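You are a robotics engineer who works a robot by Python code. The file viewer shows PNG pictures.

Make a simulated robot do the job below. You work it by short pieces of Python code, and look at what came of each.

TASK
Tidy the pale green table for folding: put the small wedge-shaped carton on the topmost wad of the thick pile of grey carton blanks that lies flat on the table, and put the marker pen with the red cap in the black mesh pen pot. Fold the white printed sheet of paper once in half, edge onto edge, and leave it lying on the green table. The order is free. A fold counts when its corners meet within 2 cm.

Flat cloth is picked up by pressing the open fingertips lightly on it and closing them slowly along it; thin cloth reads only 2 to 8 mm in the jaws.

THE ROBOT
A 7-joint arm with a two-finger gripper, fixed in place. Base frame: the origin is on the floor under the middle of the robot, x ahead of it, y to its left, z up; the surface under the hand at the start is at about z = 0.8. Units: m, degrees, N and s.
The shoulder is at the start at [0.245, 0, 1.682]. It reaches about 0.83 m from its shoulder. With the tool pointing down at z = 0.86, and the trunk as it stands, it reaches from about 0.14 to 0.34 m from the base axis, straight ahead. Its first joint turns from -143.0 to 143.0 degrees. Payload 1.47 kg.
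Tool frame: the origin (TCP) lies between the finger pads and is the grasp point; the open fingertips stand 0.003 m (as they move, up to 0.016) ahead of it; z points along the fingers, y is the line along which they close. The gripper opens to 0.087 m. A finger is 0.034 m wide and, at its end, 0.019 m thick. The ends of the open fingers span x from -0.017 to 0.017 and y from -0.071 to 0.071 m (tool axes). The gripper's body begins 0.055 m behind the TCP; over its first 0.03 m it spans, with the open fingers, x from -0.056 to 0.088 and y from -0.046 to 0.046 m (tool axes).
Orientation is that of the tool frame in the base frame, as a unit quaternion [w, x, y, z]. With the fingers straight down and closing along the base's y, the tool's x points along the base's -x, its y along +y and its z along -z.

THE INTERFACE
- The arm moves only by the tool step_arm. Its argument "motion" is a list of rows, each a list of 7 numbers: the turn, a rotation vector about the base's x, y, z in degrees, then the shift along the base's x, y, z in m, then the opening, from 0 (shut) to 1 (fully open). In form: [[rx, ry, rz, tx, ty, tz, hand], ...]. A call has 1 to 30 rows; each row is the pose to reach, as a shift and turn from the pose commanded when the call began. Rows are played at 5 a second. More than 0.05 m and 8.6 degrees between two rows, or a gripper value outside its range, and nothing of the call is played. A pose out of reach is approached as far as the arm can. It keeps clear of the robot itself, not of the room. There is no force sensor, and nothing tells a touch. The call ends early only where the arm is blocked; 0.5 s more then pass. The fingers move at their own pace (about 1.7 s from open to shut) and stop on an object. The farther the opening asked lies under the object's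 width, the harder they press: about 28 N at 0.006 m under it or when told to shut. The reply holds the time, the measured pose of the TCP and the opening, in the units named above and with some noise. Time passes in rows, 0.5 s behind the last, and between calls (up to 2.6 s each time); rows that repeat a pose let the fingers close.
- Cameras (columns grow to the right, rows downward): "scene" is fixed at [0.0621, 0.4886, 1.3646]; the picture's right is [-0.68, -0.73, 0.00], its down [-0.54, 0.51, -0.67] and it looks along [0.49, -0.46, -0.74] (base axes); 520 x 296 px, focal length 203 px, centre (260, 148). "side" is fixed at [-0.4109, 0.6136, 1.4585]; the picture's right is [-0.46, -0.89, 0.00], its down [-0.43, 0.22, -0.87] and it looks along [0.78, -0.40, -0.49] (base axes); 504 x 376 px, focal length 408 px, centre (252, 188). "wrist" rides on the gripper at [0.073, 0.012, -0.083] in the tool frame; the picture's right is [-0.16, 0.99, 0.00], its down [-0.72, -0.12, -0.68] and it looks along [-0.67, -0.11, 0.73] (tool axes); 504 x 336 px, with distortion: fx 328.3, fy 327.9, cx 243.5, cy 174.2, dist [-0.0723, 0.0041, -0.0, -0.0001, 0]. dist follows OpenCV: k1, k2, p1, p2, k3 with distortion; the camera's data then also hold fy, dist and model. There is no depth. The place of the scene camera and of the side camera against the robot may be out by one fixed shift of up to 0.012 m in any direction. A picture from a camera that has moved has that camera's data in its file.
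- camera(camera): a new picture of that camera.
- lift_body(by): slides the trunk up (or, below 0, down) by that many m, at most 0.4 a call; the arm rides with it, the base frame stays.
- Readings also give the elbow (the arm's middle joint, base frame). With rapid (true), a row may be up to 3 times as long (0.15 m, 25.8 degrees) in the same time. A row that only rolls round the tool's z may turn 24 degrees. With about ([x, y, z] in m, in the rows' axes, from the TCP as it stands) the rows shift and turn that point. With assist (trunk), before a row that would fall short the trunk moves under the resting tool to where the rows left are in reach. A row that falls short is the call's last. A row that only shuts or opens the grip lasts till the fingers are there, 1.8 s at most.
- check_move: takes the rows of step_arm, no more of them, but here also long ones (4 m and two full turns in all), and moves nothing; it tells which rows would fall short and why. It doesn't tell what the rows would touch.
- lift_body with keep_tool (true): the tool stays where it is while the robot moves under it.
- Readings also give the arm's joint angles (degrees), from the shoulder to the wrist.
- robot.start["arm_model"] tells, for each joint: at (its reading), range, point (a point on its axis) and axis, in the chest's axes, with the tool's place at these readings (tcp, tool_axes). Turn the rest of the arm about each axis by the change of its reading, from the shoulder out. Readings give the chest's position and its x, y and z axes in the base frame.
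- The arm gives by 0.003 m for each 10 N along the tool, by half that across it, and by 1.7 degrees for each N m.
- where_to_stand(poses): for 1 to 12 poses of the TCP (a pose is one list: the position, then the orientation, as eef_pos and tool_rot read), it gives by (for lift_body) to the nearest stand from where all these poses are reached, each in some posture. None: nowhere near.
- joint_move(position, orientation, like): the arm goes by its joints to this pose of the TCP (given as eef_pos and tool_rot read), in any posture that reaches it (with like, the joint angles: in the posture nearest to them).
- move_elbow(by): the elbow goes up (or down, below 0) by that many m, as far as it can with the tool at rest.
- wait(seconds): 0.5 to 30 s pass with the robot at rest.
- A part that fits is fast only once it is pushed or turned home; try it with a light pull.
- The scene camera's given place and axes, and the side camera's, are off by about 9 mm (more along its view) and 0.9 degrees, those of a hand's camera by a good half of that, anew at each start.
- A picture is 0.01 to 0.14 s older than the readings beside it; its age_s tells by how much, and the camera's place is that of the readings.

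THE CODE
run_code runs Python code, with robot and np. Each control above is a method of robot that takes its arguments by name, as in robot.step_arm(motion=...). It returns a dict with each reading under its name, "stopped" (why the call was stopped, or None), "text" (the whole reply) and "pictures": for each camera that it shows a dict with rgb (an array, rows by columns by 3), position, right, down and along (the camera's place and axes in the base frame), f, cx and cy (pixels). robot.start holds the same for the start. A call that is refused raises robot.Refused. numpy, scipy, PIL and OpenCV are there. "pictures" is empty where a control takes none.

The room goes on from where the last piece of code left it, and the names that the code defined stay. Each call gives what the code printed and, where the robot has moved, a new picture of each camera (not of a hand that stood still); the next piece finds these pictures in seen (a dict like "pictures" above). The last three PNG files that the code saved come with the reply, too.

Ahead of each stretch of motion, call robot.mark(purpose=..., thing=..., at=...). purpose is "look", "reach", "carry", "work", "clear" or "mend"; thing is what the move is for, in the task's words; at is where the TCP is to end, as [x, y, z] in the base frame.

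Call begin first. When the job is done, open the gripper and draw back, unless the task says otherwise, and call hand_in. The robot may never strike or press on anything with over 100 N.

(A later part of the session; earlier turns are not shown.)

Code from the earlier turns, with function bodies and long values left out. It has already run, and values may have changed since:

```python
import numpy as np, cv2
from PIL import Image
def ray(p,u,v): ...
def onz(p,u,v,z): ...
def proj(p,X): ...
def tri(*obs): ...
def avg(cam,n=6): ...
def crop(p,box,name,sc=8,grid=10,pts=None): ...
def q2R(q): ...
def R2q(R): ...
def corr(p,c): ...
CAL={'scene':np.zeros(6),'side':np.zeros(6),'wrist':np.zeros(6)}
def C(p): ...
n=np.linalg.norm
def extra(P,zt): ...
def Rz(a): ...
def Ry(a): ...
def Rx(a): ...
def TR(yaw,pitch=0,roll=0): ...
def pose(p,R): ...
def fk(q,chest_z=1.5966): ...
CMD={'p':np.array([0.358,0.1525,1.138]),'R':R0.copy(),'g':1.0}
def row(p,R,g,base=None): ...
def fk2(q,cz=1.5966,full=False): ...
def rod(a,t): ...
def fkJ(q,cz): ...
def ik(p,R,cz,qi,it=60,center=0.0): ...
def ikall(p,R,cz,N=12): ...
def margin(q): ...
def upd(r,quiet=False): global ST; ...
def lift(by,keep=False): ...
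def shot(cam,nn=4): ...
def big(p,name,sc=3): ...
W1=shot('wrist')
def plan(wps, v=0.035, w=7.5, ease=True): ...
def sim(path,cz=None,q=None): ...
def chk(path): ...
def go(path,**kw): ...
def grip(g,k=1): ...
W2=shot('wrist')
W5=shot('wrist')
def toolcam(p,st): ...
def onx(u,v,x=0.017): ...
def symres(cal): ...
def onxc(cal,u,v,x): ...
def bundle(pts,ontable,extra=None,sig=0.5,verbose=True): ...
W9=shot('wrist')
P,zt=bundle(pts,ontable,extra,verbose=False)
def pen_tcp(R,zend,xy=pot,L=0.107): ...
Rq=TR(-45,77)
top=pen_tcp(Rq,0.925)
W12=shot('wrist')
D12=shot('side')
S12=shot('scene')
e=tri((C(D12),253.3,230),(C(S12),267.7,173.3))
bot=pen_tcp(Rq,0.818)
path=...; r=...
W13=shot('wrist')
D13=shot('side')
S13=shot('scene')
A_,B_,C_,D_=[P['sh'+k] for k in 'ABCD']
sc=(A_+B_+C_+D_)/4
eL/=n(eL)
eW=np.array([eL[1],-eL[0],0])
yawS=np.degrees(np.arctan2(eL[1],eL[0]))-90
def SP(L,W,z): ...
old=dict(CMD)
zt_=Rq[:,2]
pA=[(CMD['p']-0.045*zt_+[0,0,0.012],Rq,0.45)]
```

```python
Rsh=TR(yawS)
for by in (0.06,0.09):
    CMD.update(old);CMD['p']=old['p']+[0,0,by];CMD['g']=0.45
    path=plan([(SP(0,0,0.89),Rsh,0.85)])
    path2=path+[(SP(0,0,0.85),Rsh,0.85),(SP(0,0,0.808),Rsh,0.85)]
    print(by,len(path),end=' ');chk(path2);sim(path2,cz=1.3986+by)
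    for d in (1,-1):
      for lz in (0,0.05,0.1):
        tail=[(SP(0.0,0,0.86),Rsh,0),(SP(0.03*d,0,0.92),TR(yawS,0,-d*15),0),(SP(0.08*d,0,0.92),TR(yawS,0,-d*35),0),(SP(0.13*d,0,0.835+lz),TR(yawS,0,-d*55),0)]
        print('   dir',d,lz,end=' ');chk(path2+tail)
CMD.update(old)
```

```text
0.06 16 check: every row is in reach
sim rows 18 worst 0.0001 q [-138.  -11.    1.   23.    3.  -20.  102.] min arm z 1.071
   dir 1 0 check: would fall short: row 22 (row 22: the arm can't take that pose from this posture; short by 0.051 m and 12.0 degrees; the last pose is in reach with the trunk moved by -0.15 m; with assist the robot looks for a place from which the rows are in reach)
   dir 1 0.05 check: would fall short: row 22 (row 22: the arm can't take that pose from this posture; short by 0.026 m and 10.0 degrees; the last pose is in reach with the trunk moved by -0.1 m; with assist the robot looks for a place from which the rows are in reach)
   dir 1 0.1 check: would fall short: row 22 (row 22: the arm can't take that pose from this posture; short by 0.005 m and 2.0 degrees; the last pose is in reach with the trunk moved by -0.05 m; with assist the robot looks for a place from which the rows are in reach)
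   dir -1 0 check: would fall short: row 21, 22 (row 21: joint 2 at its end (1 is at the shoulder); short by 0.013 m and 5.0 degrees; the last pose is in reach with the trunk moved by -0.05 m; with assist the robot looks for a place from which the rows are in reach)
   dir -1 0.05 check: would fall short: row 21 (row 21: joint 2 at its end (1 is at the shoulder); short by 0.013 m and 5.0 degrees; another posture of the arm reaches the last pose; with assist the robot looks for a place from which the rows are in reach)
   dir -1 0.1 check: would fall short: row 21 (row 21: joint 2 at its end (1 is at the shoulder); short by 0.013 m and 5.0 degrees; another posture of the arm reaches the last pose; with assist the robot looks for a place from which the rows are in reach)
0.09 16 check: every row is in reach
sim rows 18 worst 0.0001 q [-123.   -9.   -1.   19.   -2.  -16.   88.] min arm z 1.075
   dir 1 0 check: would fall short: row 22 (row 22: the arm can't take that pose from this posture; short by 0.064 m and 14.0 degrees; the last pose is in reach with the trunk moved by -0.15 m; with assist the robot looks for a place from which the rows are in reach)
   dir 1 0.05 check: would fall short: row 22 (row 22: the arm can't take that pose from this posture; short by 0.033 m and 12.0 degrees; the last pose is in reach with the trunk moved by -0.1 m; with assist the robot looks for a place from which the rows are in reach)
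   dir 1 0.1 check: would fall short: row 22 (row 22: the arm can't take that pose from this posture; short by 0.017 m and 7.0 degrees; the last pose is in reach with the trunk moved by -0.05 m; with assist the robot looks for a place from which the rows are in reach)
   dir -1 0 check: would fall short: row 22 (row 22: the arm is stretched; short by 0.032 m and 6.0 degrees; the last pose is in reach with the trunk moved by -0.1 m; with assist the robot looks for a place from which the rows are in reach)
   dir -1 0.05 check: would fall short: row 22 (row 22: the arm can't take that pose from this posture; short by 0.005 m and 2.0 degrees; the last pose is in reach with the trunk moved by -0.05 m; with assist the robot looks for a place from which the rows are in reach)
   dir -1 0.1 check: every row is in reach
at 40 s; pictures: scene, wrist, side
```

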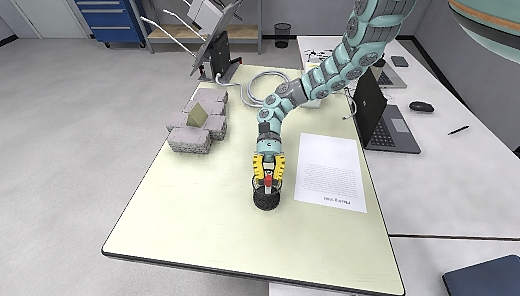

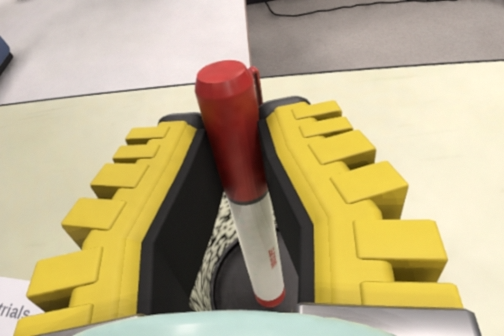

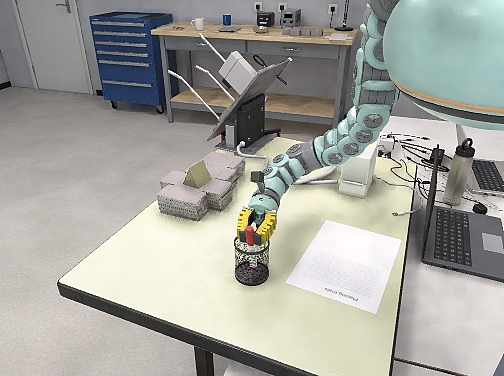

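```python
robot.mark(purpose='clear',thing='marker pen with the red cap',at=(CMD['p']+[0,0,0.06]).tolist())
grip(0.45)
lift(0.06)
W14=shot('wrist');big(W14,'a.png',2)
D14=shot('side');S14=shot('scene');crop(D14,(190,150,340,300),'b.png',6);crop(S14,(210,110,330,220),'c.png',8)
```

```text
t 41.0 pos [0.2603, 0.287, 0.9242] cmd [0.2614 0.2889 0.9236] dR [ 0.1  0.  -0.3] grip 0.04 q [-54.7, -0.2, 8.9, 15.2, 98.8, -27.9, 62.4] chest 1.3986 stopped None
t 42.3 pos [0.2599, 0.287, 0.983] cmd [0.2614 0.2889 0.9836] dR [ 0.  -0.  -0.1] grip 0.04 q [-57.8, -0.1, 9.7, 14.6, 101.9, -27.5, 61.0] chest 1.4611 stopped None
at 42 s; pictures: scene, wrist, side, a.png, b.png, c.png
```

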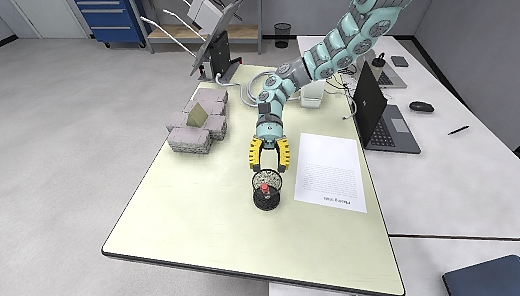

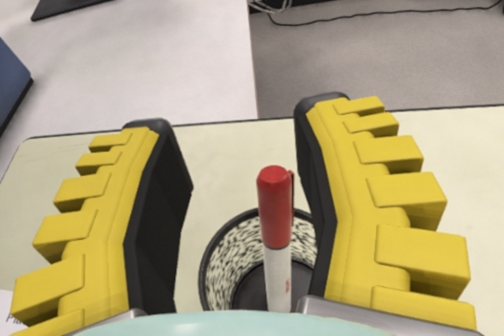

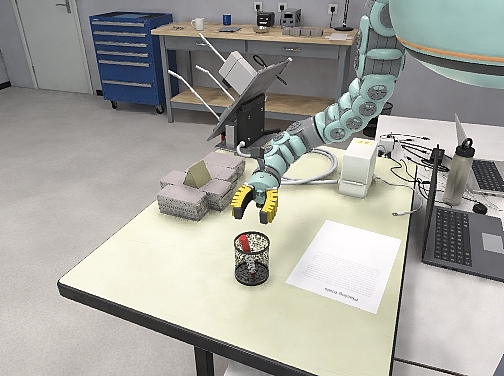

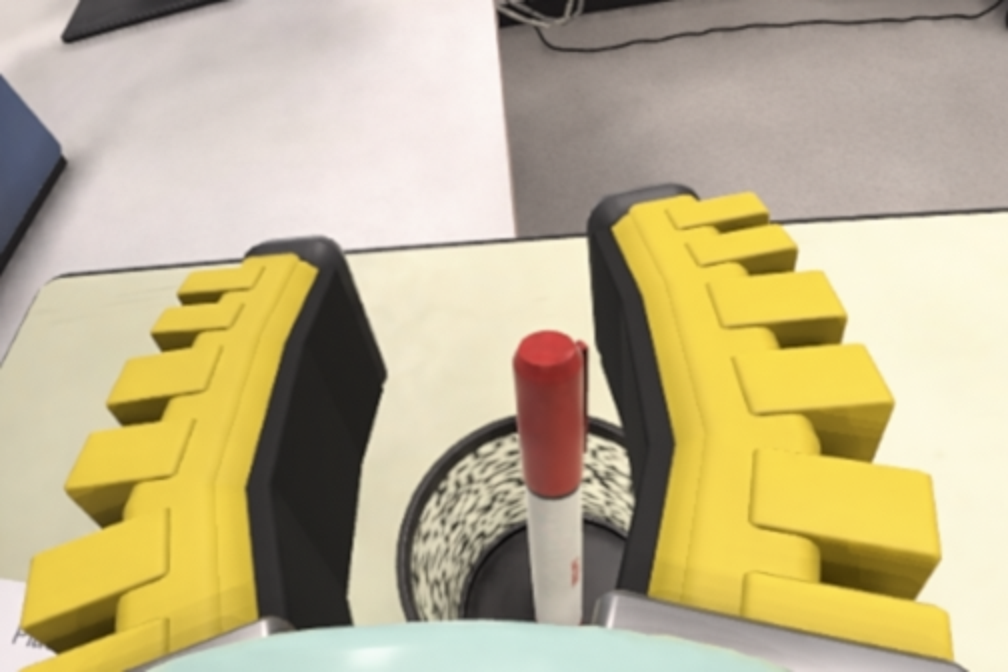

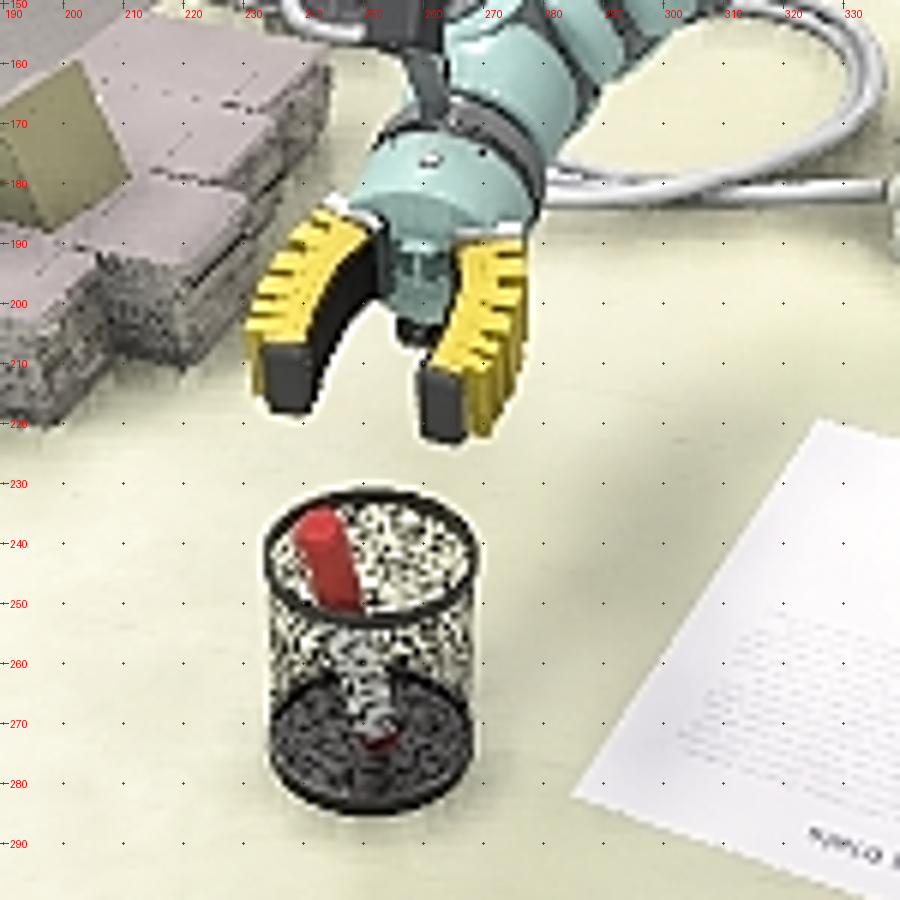

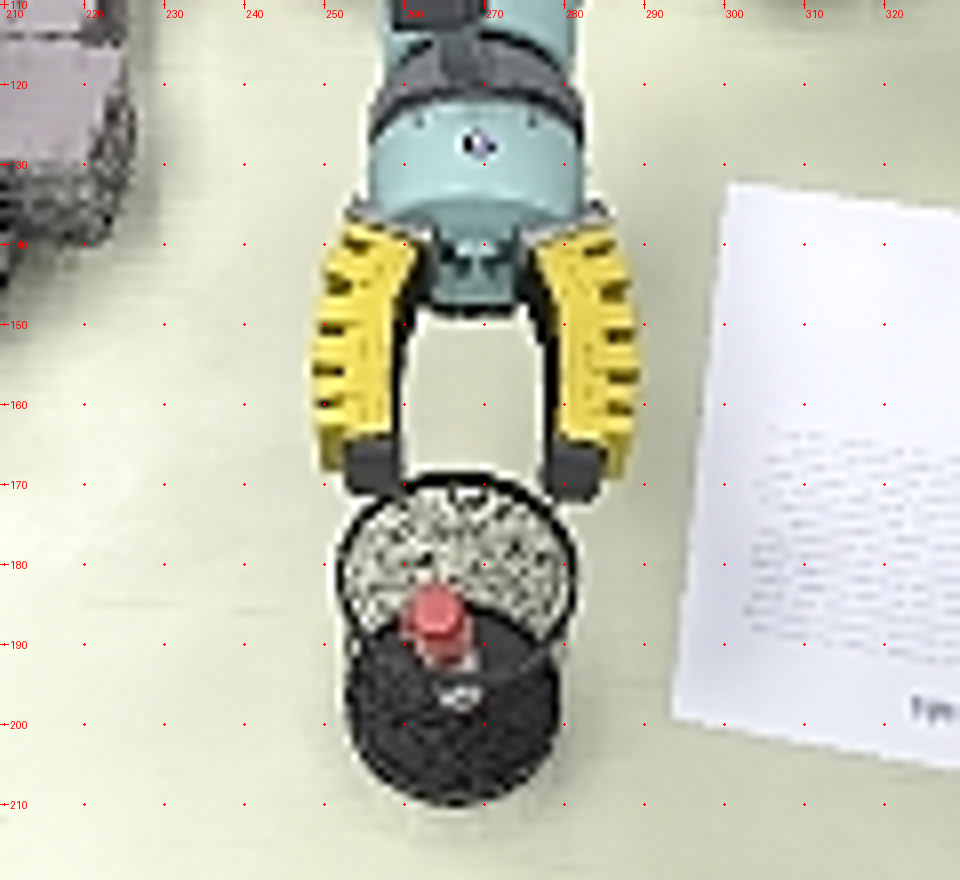

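```python
robot.mark(purpose='reach',thing='white printed sheet of paper',at=SP(0,0,0.81).tolist())
path=plan([(SP(0,0,0.885),Rsh,0.85)])
r=chk(path)
if 'every row' in r['text']: go(path)
W15=shot('wrist',6);big(W15,'a.png',3)
D15=shot('side');S15=shot('scene');big(D15,'b.png',3)
```

```text
check: every row is in reach
t 46.5 pos [0.2092, 0.0408, 0.8842] cmd [0.2098 0.0432 0.885 ] dR [ 0.2  0.1 -0.1] grip 0.0751 q [-127.8, -15.1, -2.9, 31.3, -4.2, -26.5, 89.1] chest 1.4611 stopped None
at 47 s; pictures: scene, wrist, side, a.png, b.png
```

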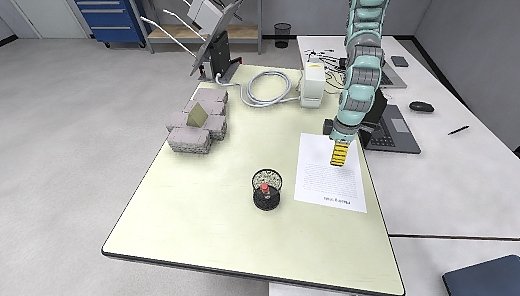

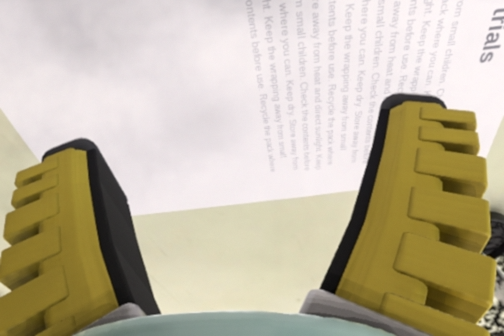

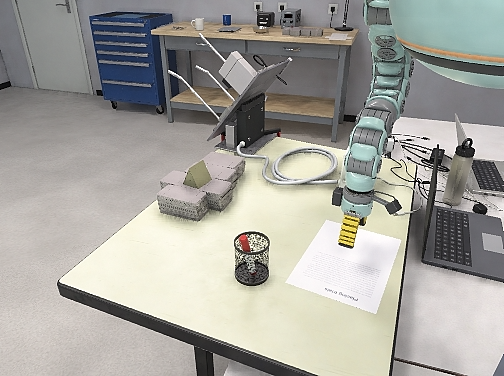

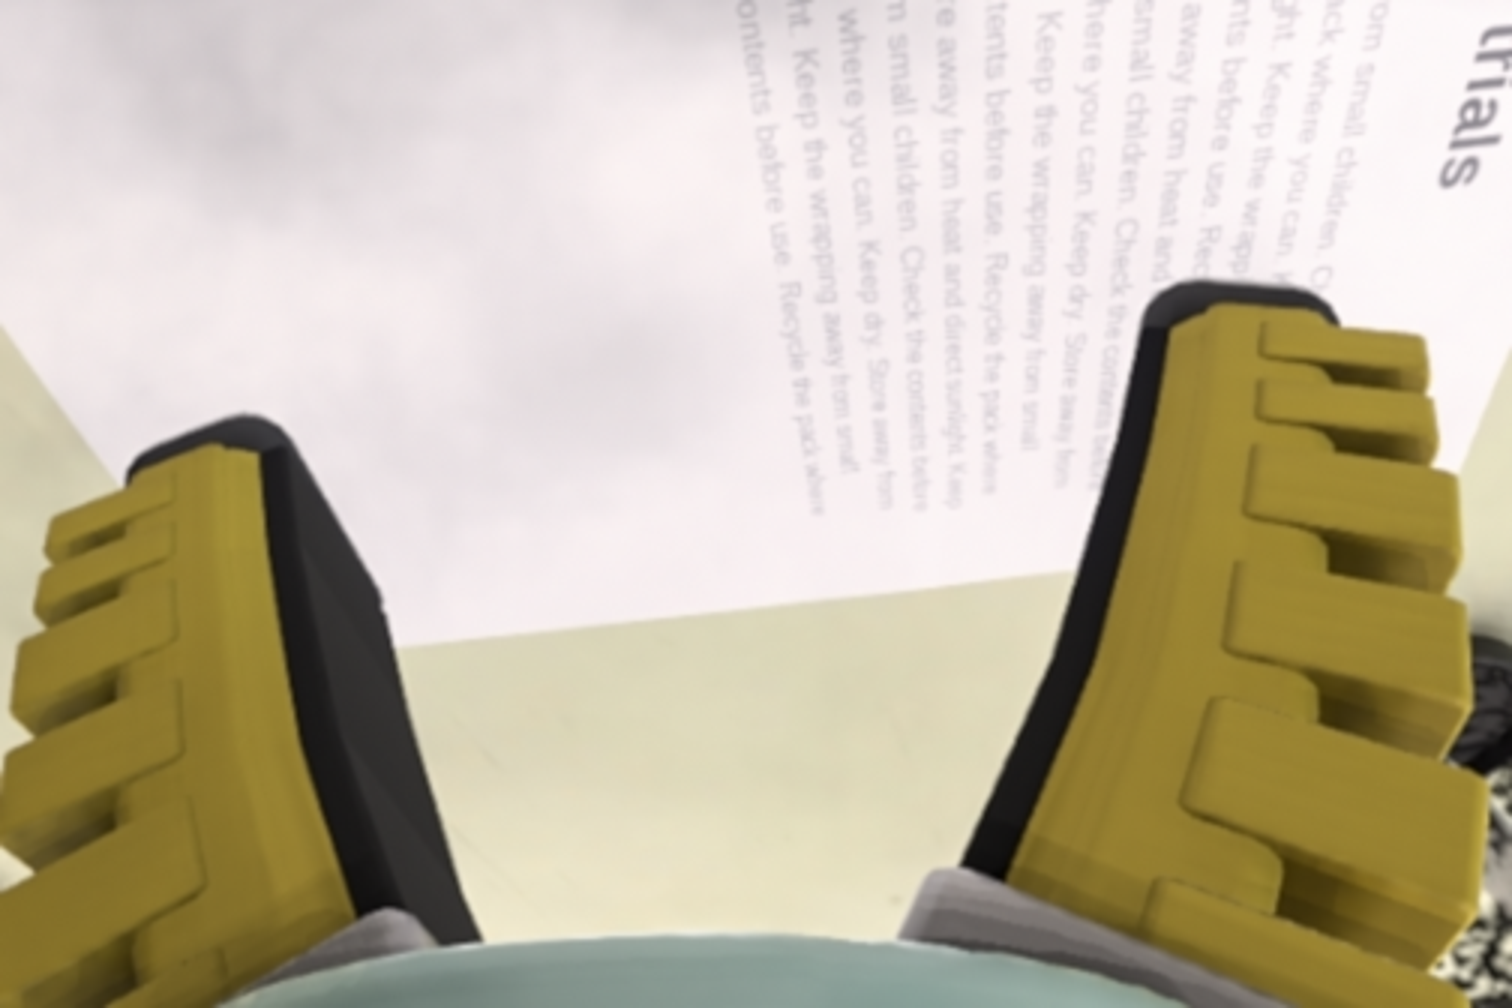

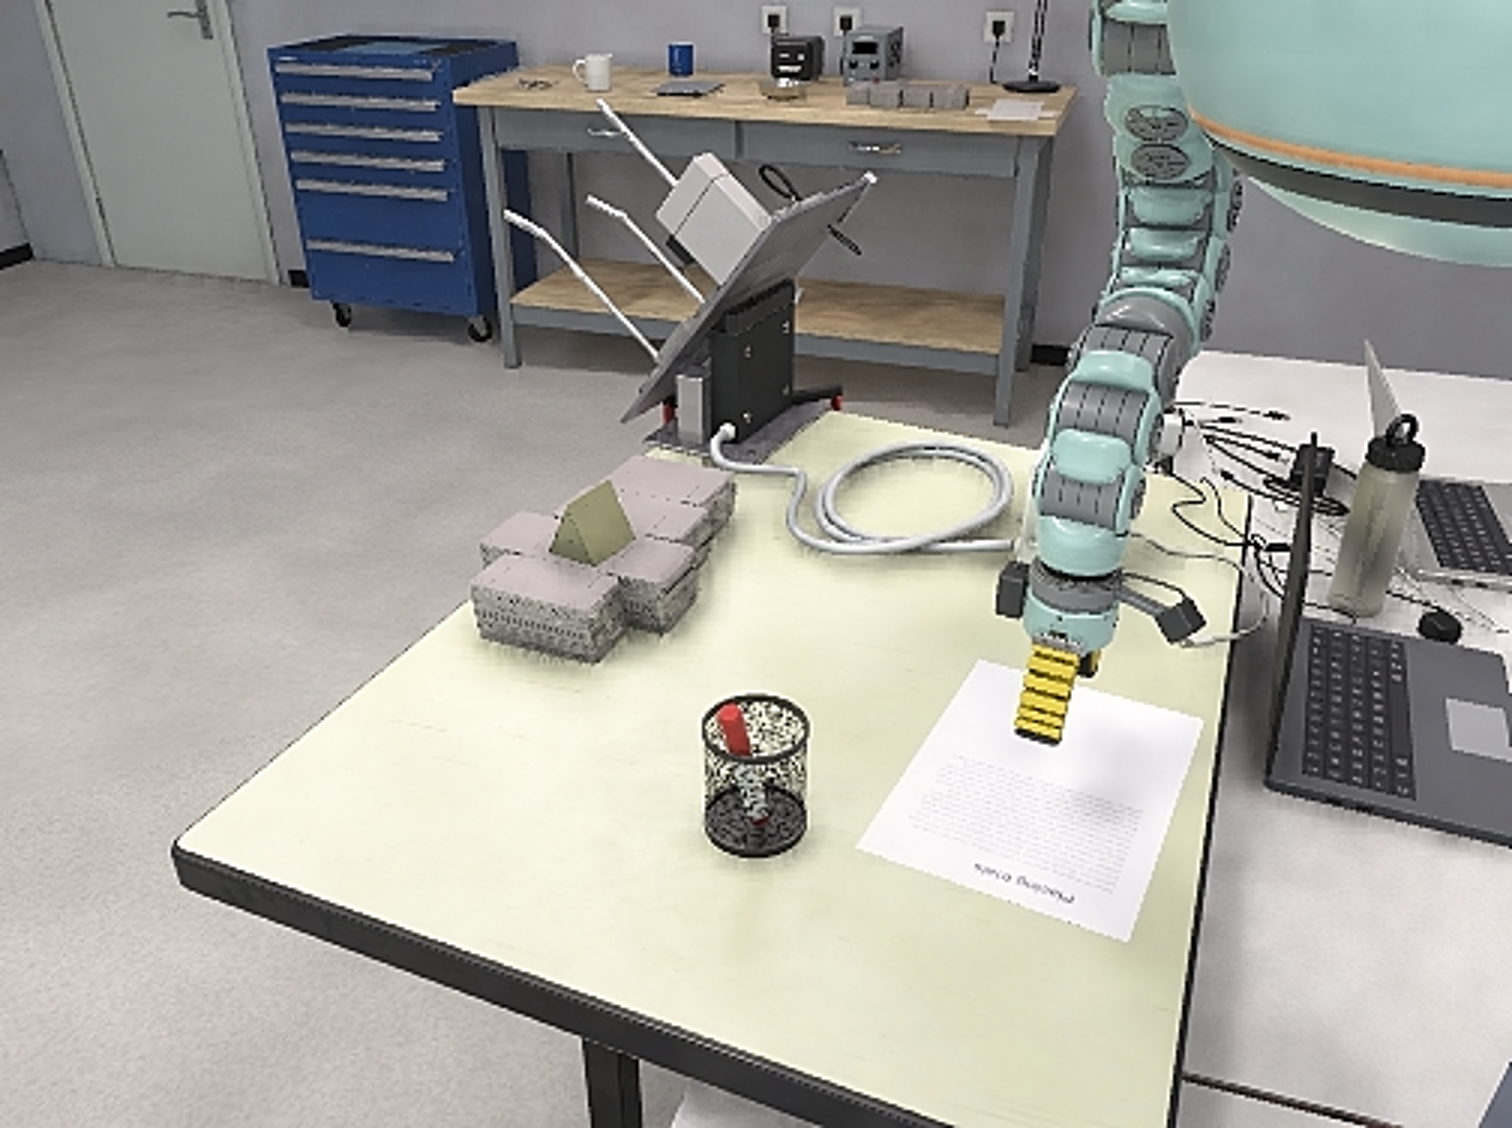

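```python
def edgepts(p,a,b,N=8,hw=5,ch=None):
    im=p['rgb'].astype(float);f=im[...,2]-im[...,1] if ch is None else ch(im)
    from scipy.ndimage import map_coordinates
    a=np.array(a,float);b=np.array(b,float);d=(b-a)/n(b-a);m=np.array([-d[1],d[0]]);out=[]
    for t in np.linspace(0,1,N):
        c=a+t*(b-a);ss=np.linspace(-hw,hw,41)
        pr=np.mean([map_coordinates(f,[(c[1]+k*d[1]+ss*m[1]),(c[0]+k*d[0]+ss*m[0])],order=1,mode='nearest') for k in(-1,0,1)],0)
        g=np.gradient(pr);g=g*np.sign(g.sum());g=np.clip(g-0.2*g.max(),0,None);out.append(c+m*(g@ss)/g.sum())
    return np.array(out)
E1=edgepts(W15,(6,116),(33,150.5));E2=edgepts(W15,(499,125),(491,146),hw=3.5);E3=edgepts(W15,(140,214.7),(350,190.5))
for z in (0.80,0.802,0.804):
    o=[np.array([[(onz(C(W15),*q,z)-sc)@eL,(onz(C(W15),*q,z)-sc)@eW] for q in E]) for E in(E1,E2,E3)]
    print(z,'AB',o[0][:,0].mean().round(4),'CD',o[1][:,0].mean().round(4),'len',(o[1][:,0].mean()-o[0][:,0].mean()).round(4),'AD',o[2][:,1].mean().round(4),'ang',np.degrees(np.polyfit(o[2][:,0],o[2][:,1],1)[0]).round(2))
def tipz(p,box):
    x0,y0,x1,y1=box;im=p['rgb'].astype(float).mean(2);out=[]
    for u_ in range(x0,x1):
        col=im[y0:y1,u_];bg=col[:2].mean();th=(bg+55)/2;k=np.argmax(col<th)
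        if k>0 and bg>90:
            v_=y0+k-1+(col[k-1]-th)/(col[k-1]-col[k]);out.append(onxc(CAL['wrist'],u_,v_,0.0145))
    out=np.array(out);return out[np.argmax(out[:,2])]
for nm,p,bR,bL in [('86.7',W1,(425,88,492,125),(10,145,60,180)),('80.6',W2,(402,85,465,115),(28,135,80,170)),('75.1',W15,(380,84,445,115),(45,128,98,165)),('48.8',W9,(312,80,366,115),(108,110,156,140)),('40',W14,(296,84,346,112),(124,110,172,135)),('27.4',W5,(312,84,332,108),(137,108,160,130)),('9.6',W12,(268,88,308,112),(160,104,194,126))]:
    print(nm,tipz(p,bR),tipz(p,bL))
```

```text
0.8 AB -0.1499 CD 0.1556 len 0.3055 AD 0.1125 ang 0.16
0.802 AB -0.148 CD 0.1539 len 0.3018 AD 0.1103 ang 0.16
0.804 AB -0.146 CD 0.1522 len 0.2982 AD 0.1081 ang 0.16
86.7 [ 0.0145  0.0627 -0.    ] [ 0.0145 -0.0635 -0.0006]
80.6 [0.0145 0.0559 0.0035] [ 0.0145 -0.0573  0.0031]
75.1 [0.0145 0.0511 0.0058] [ 0.0145 -0.052   0.0056]
48.8 [0.0145 0.0317 0.0106] [ 0.0145 -0.0348  0.0103]
40 [0.0145 0.0327 0.0113] [ 0.0145 -0.0333  0.0114]
27.4 [0.0145 0.0278 0.0122] [ 0.0145 -0.0294  0.0118]
9.6 [0.0145 0.0222 0.0111] [ 0.0145 -0.0212  0.012 ]
at 47 s; pictures: none, as the robot has not moved
```

```python
Rsh=TR(yawS-0.1)
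tgt=SP(0.0042,0.003,0.8095)
path=plan([(tgt+[0,0,0.012],Rsh,0.85)],v=0.022)+[(tgt+[0,0,0.005],Rsh,0.85),(tgt,Rsh,0.85)]
r=chk(path)
if 'every row' in r['text']: go(path)
W16=shot('wrist',8);big(W16,'a.png',3)
D16=shot('side');S16=shot('scene');crop(D16,(275,195,415,325),'b.png',8)
def meas(k=8):
    rs_=[robot.camera(camera='wrist') for i in range(k)]
    return rs_
rr=robot.camera(camera='wrist');print(rr.keys(),rr['text'])
d=np.abs(W16['rgb'].astype(int)-W15['rgb']).clip(0,60)*4;Image.fromarray(d.astype(np.uint8)).resize((1008,672)).save('c.png')
```

```text
check: every row is in reach
t 48.8 pos [0.2085, 0.0466, 0.8107] cmd [0.2098 0.0484 0.8095] dR [ 0.1 -0.1 -0.2] grip 0.075 q [-118.9, -10.7, -1.8, 22.8, -3.6, -19.7, 83.5] chest 1.4614 stopped None
dict_keys(['stopped', 'text', 'taken', 'pictures']) taken
at 49 s; pictures: scene, wrist, side, a.png, b.png, c.png
```

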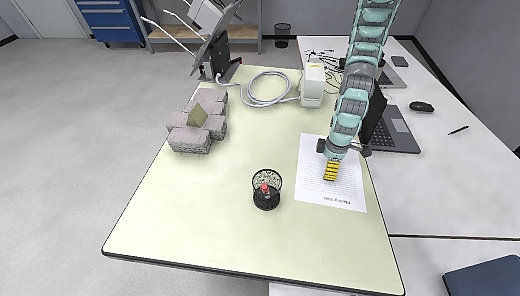

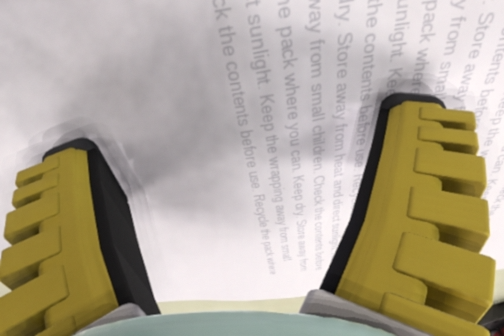

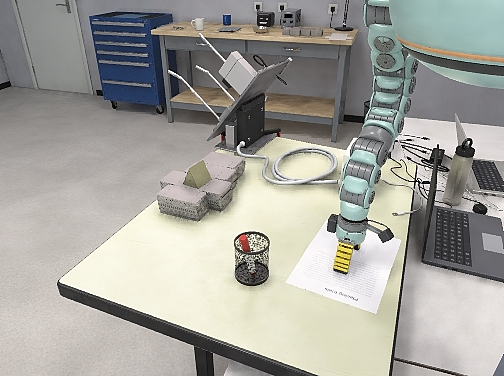

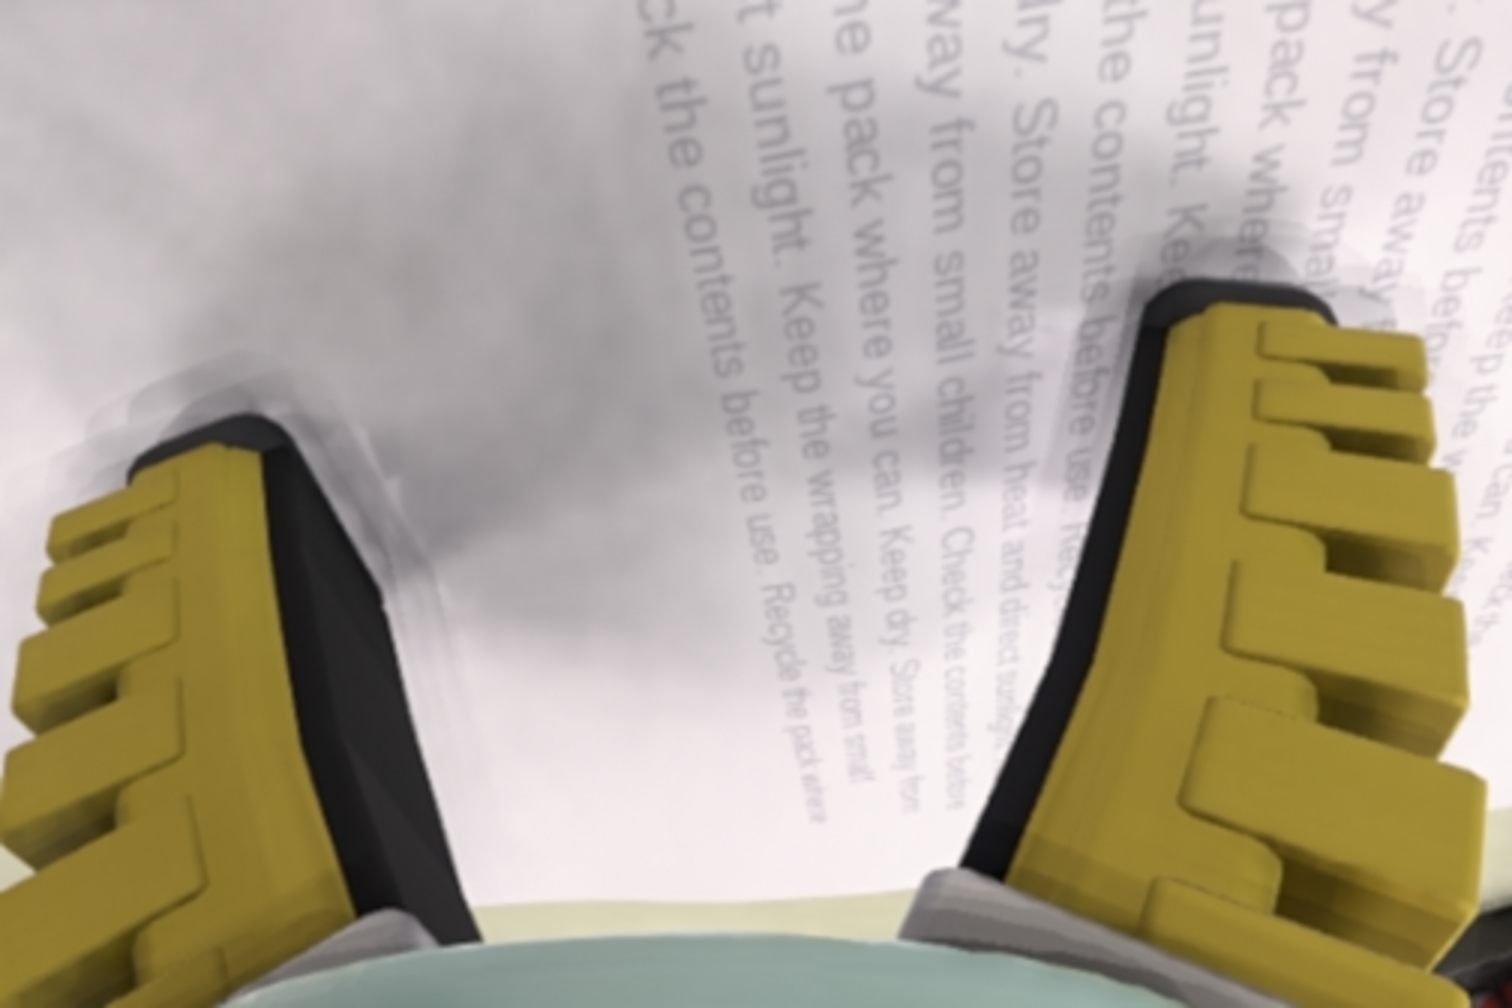

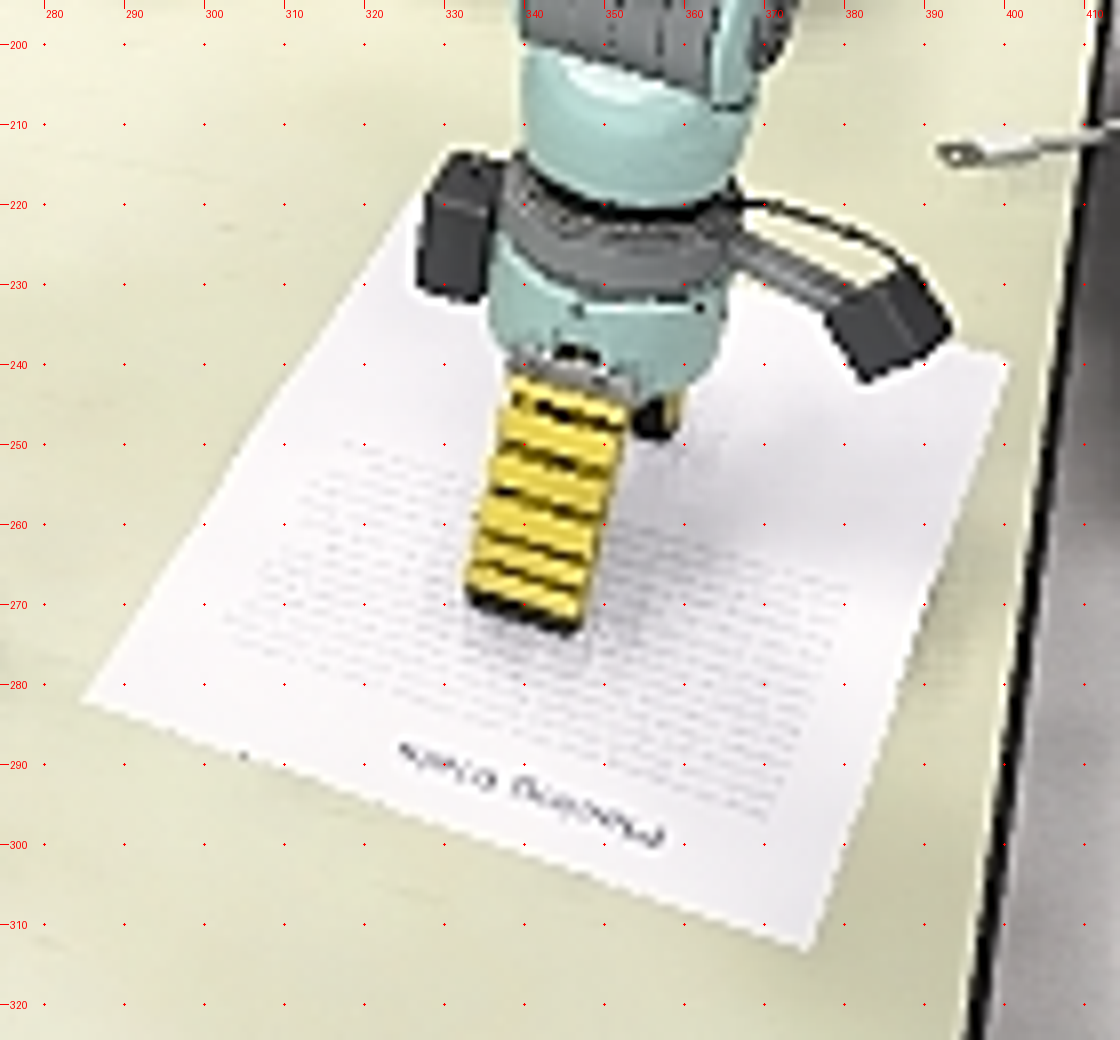

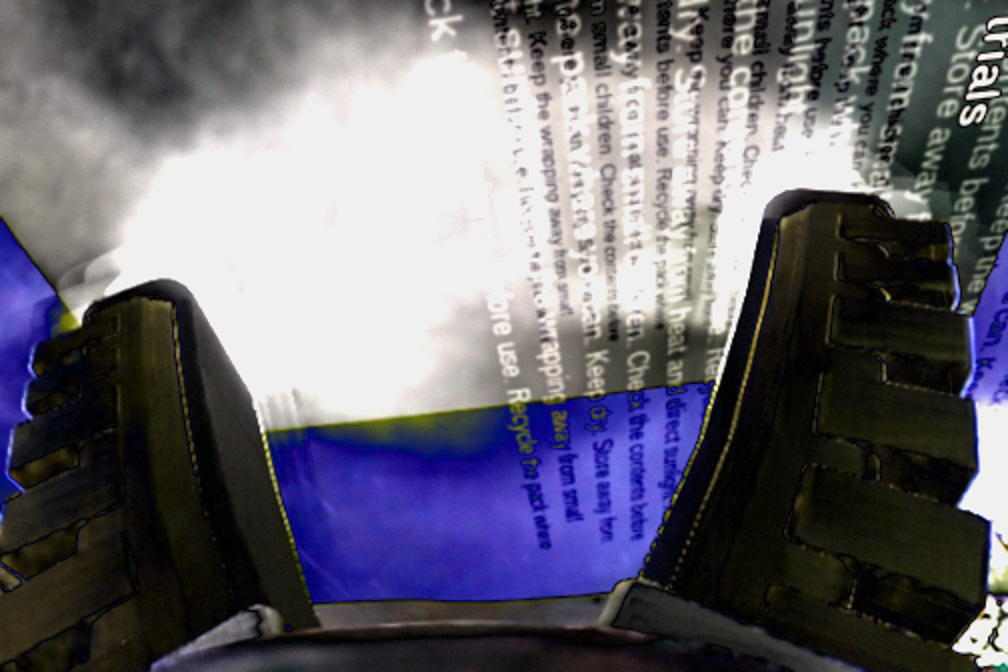

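```python
def tipg(g): return np.interp(g,[0,0.1,0.3,0.45,0.55,0.7,0.85,0.92,1.0],[0.014,0.0148,0.0153,0.0147,0.0138,0.012,0.009,0.0067,0.003])
z0=0.808
robot.mark(purpose='work',thing='white printed sheet of paper',at=[tgt[0],tgt[1],z0+0.005])
def closerows(g0,g1,k):
    gs=np.linspace(g0,g1,k+1)
    return [(np.array([tgt[0],tgt[1],z0+tipg(gs[i-1])-0.009]),Rsh,float(gs[i])) for i in range(1,k+1)]
path=[(np.array([tgt[0],tgt[1],z0]),Rsh,0.85)]+closerows(0.85,0.44,11)
go(path)
W17=shot('wrist',4);big(W17,'a.png',3)
D17=shot('side');S17=shot('scene');crop(D17,(275,195,415,325),'b.png',8);crop(S17,(280,110,380,225),'c.png',9)
```

```text
t 51.7 pos [0.2088, 0.0455, 0.817] cmd [0.2098 0.0484 0.8135] dR [ 0.1 -0.1 -0.2] grip 0.0391 q [-118.8, -11.1, -1.9, 23.6, -3.8, -20.3, 83.1] chest 1.4614 stopped None
at 52 s; pictures: scene, wrist, side, a.png, b.png, c.png
```

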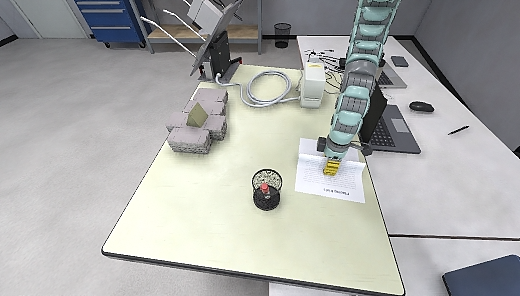

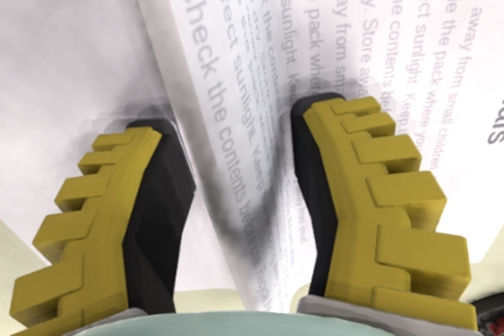

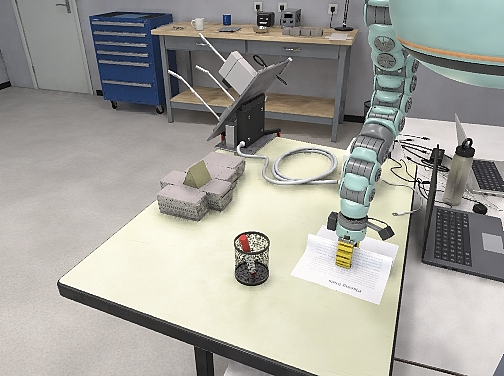

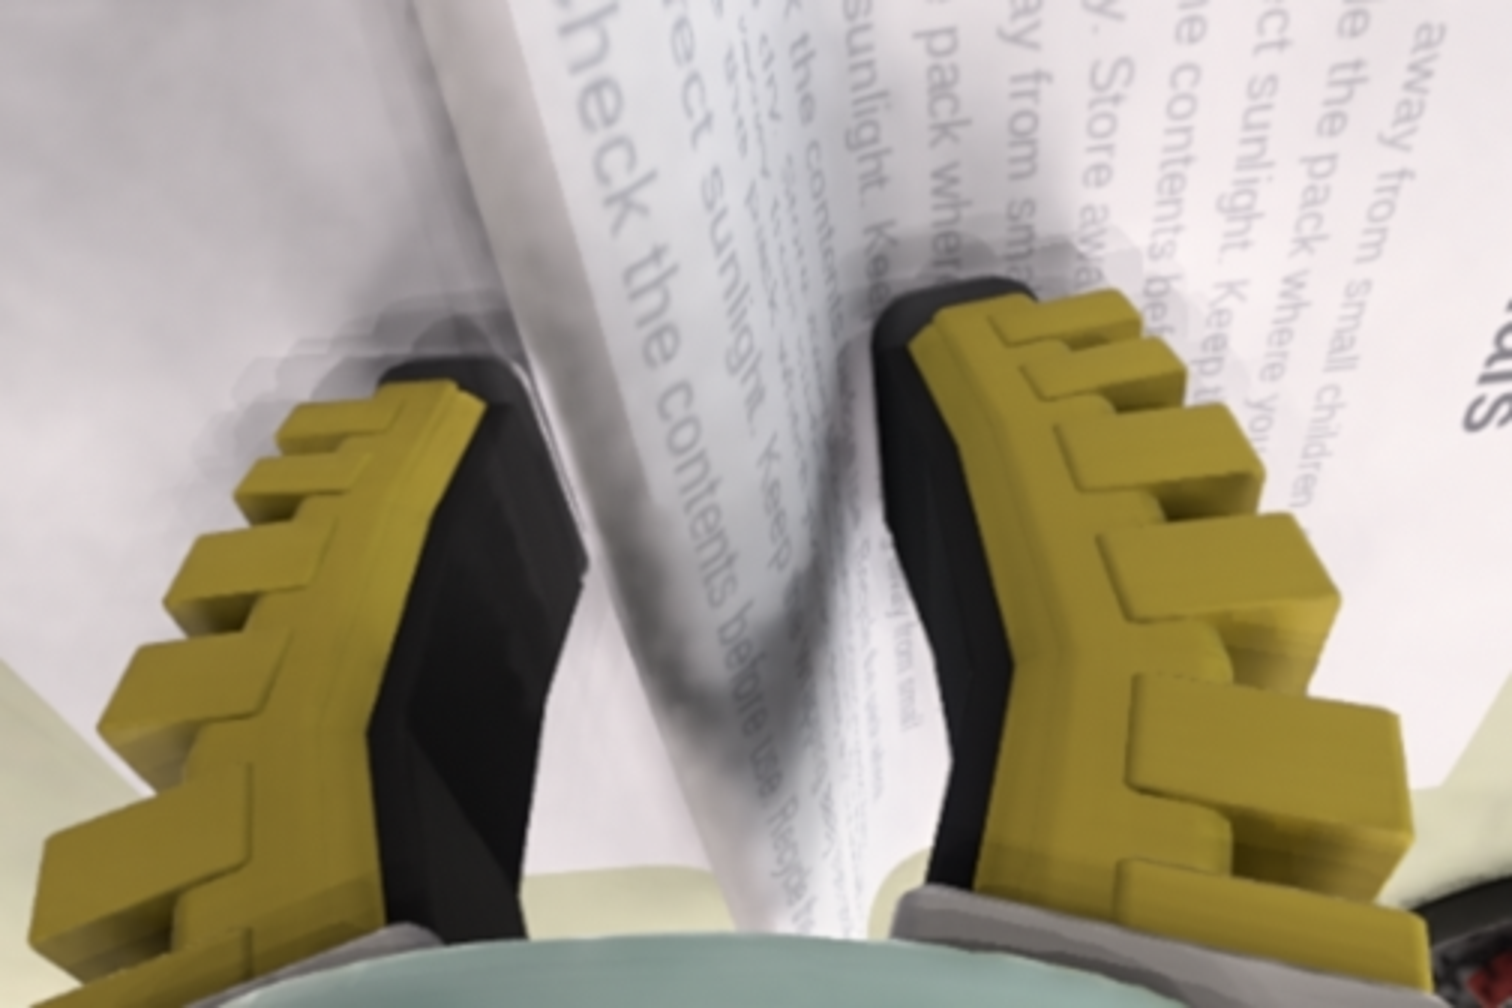

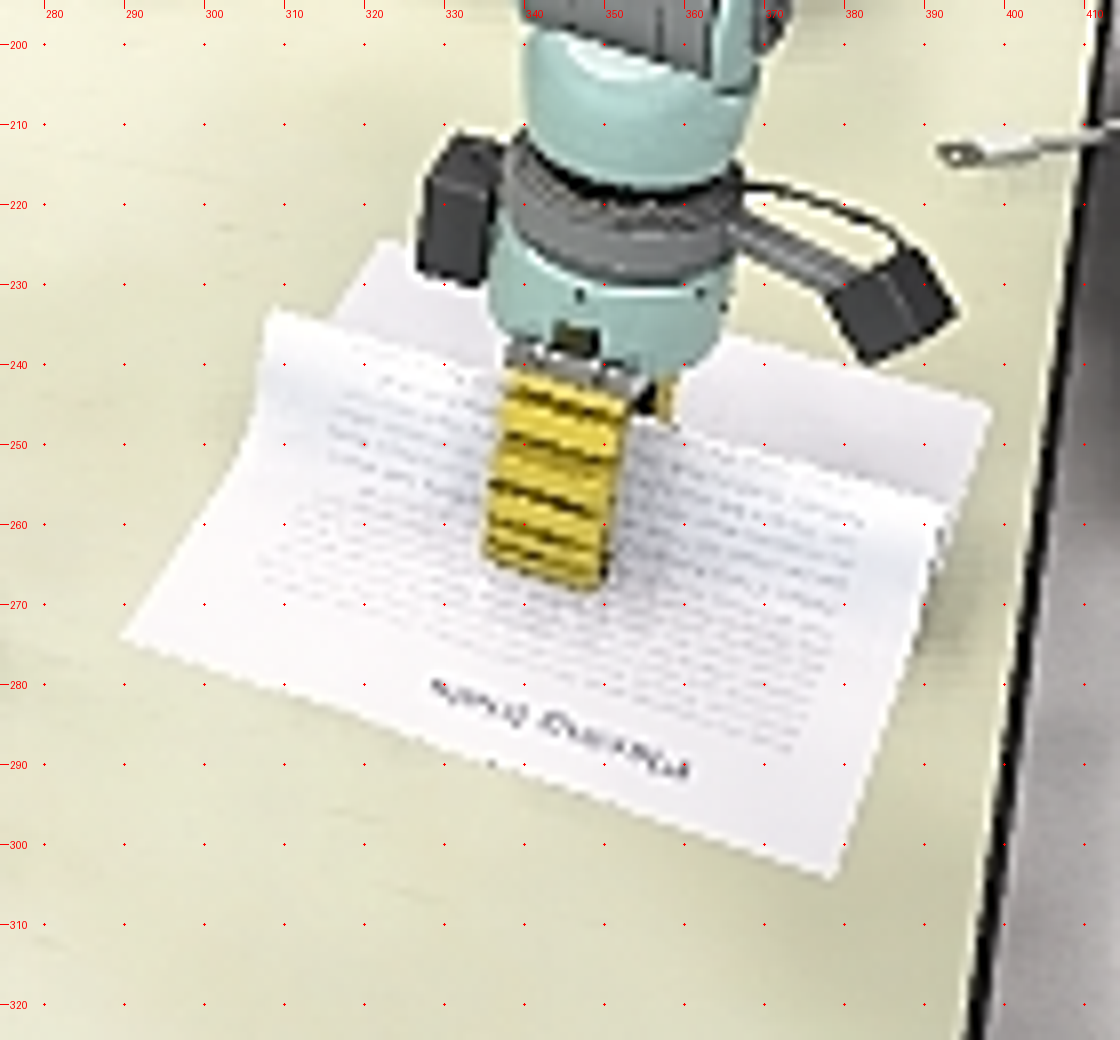

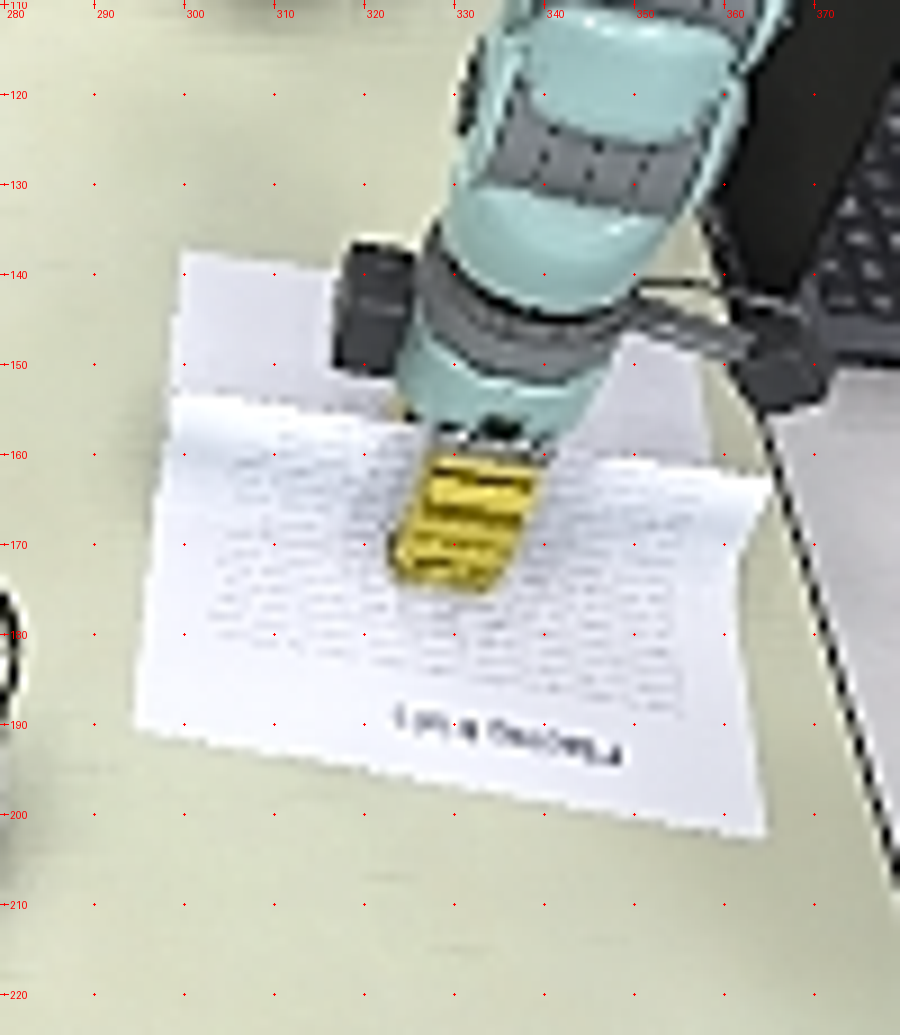

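```python
def LW(X): return np.array([(X-sc)@eL,(X-sc)@eW,X[2]]).round(4)
for nm,p,q in [('A',D17,(321.8,224.2)),('B',D17,(398.7,245.7)),('C',D17,(378.8,304.6)),('D',D17,(289.3,274.3)),('A',S17,(299.6,137.1)),('C',S17,(364.7,202.6)),('D',S17,(294.2,190.6))]:
    print(nm,LW(onz(C(p),*q,zt)))
print([LW(x) for x in (A_,B_,C_,D_)])
print(LW(np.array(ST['eef_pos'])))
```

```text
A [-0.1195  0.1073  0.8038]
B [-0.1172 -0.1048  0.8038]
C [ 0.1191 -0.1054  0.8038]
D [0.1185 0.106  0.8038]
A [-0.1207  0.1063  0.8038]
C [ 0.1172 -0.1045  0.8038]
D [0.1182 0.1052 0.8038]
[array([-0.1487,  0.1052,  0.8042]), array([-0.1487, -0.1052,  0.8038]), array([ 0.1487, -0.1053,  0.8038]), array([0.1486, 0.1053, 0.8038])]
[0.0025 0.0005 0.817 ]
at 52 s; pictures: none, as the robot has not moved
```

```python
z0=0.8085
path=closerows(0.44,0.0,11);path+= [path[-1]]*2
go(path)
W18=shot('wrist',4);big(W18,'a.png',3)
D18=shot('side');S18=shot('scene');crop(D18,(275,195,415,325),'b.png',8);crop(S18,(280,110,380,225),'c.png',9)
```

```text
t 61.7 pos [0.2077, 0.0458, 0.8147] cmd [0.2098 0.0484 0.8138] dR [-0.1 -0.  -0.4] grip 0.0064 q [-120.1, -11.0, -1.7, 23.5, -3.2, -20.4, 84.7] chest 1.4615 stopped None
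at 62 s; pictures: scene, wrist, side, a.png, b.png, c.png
```

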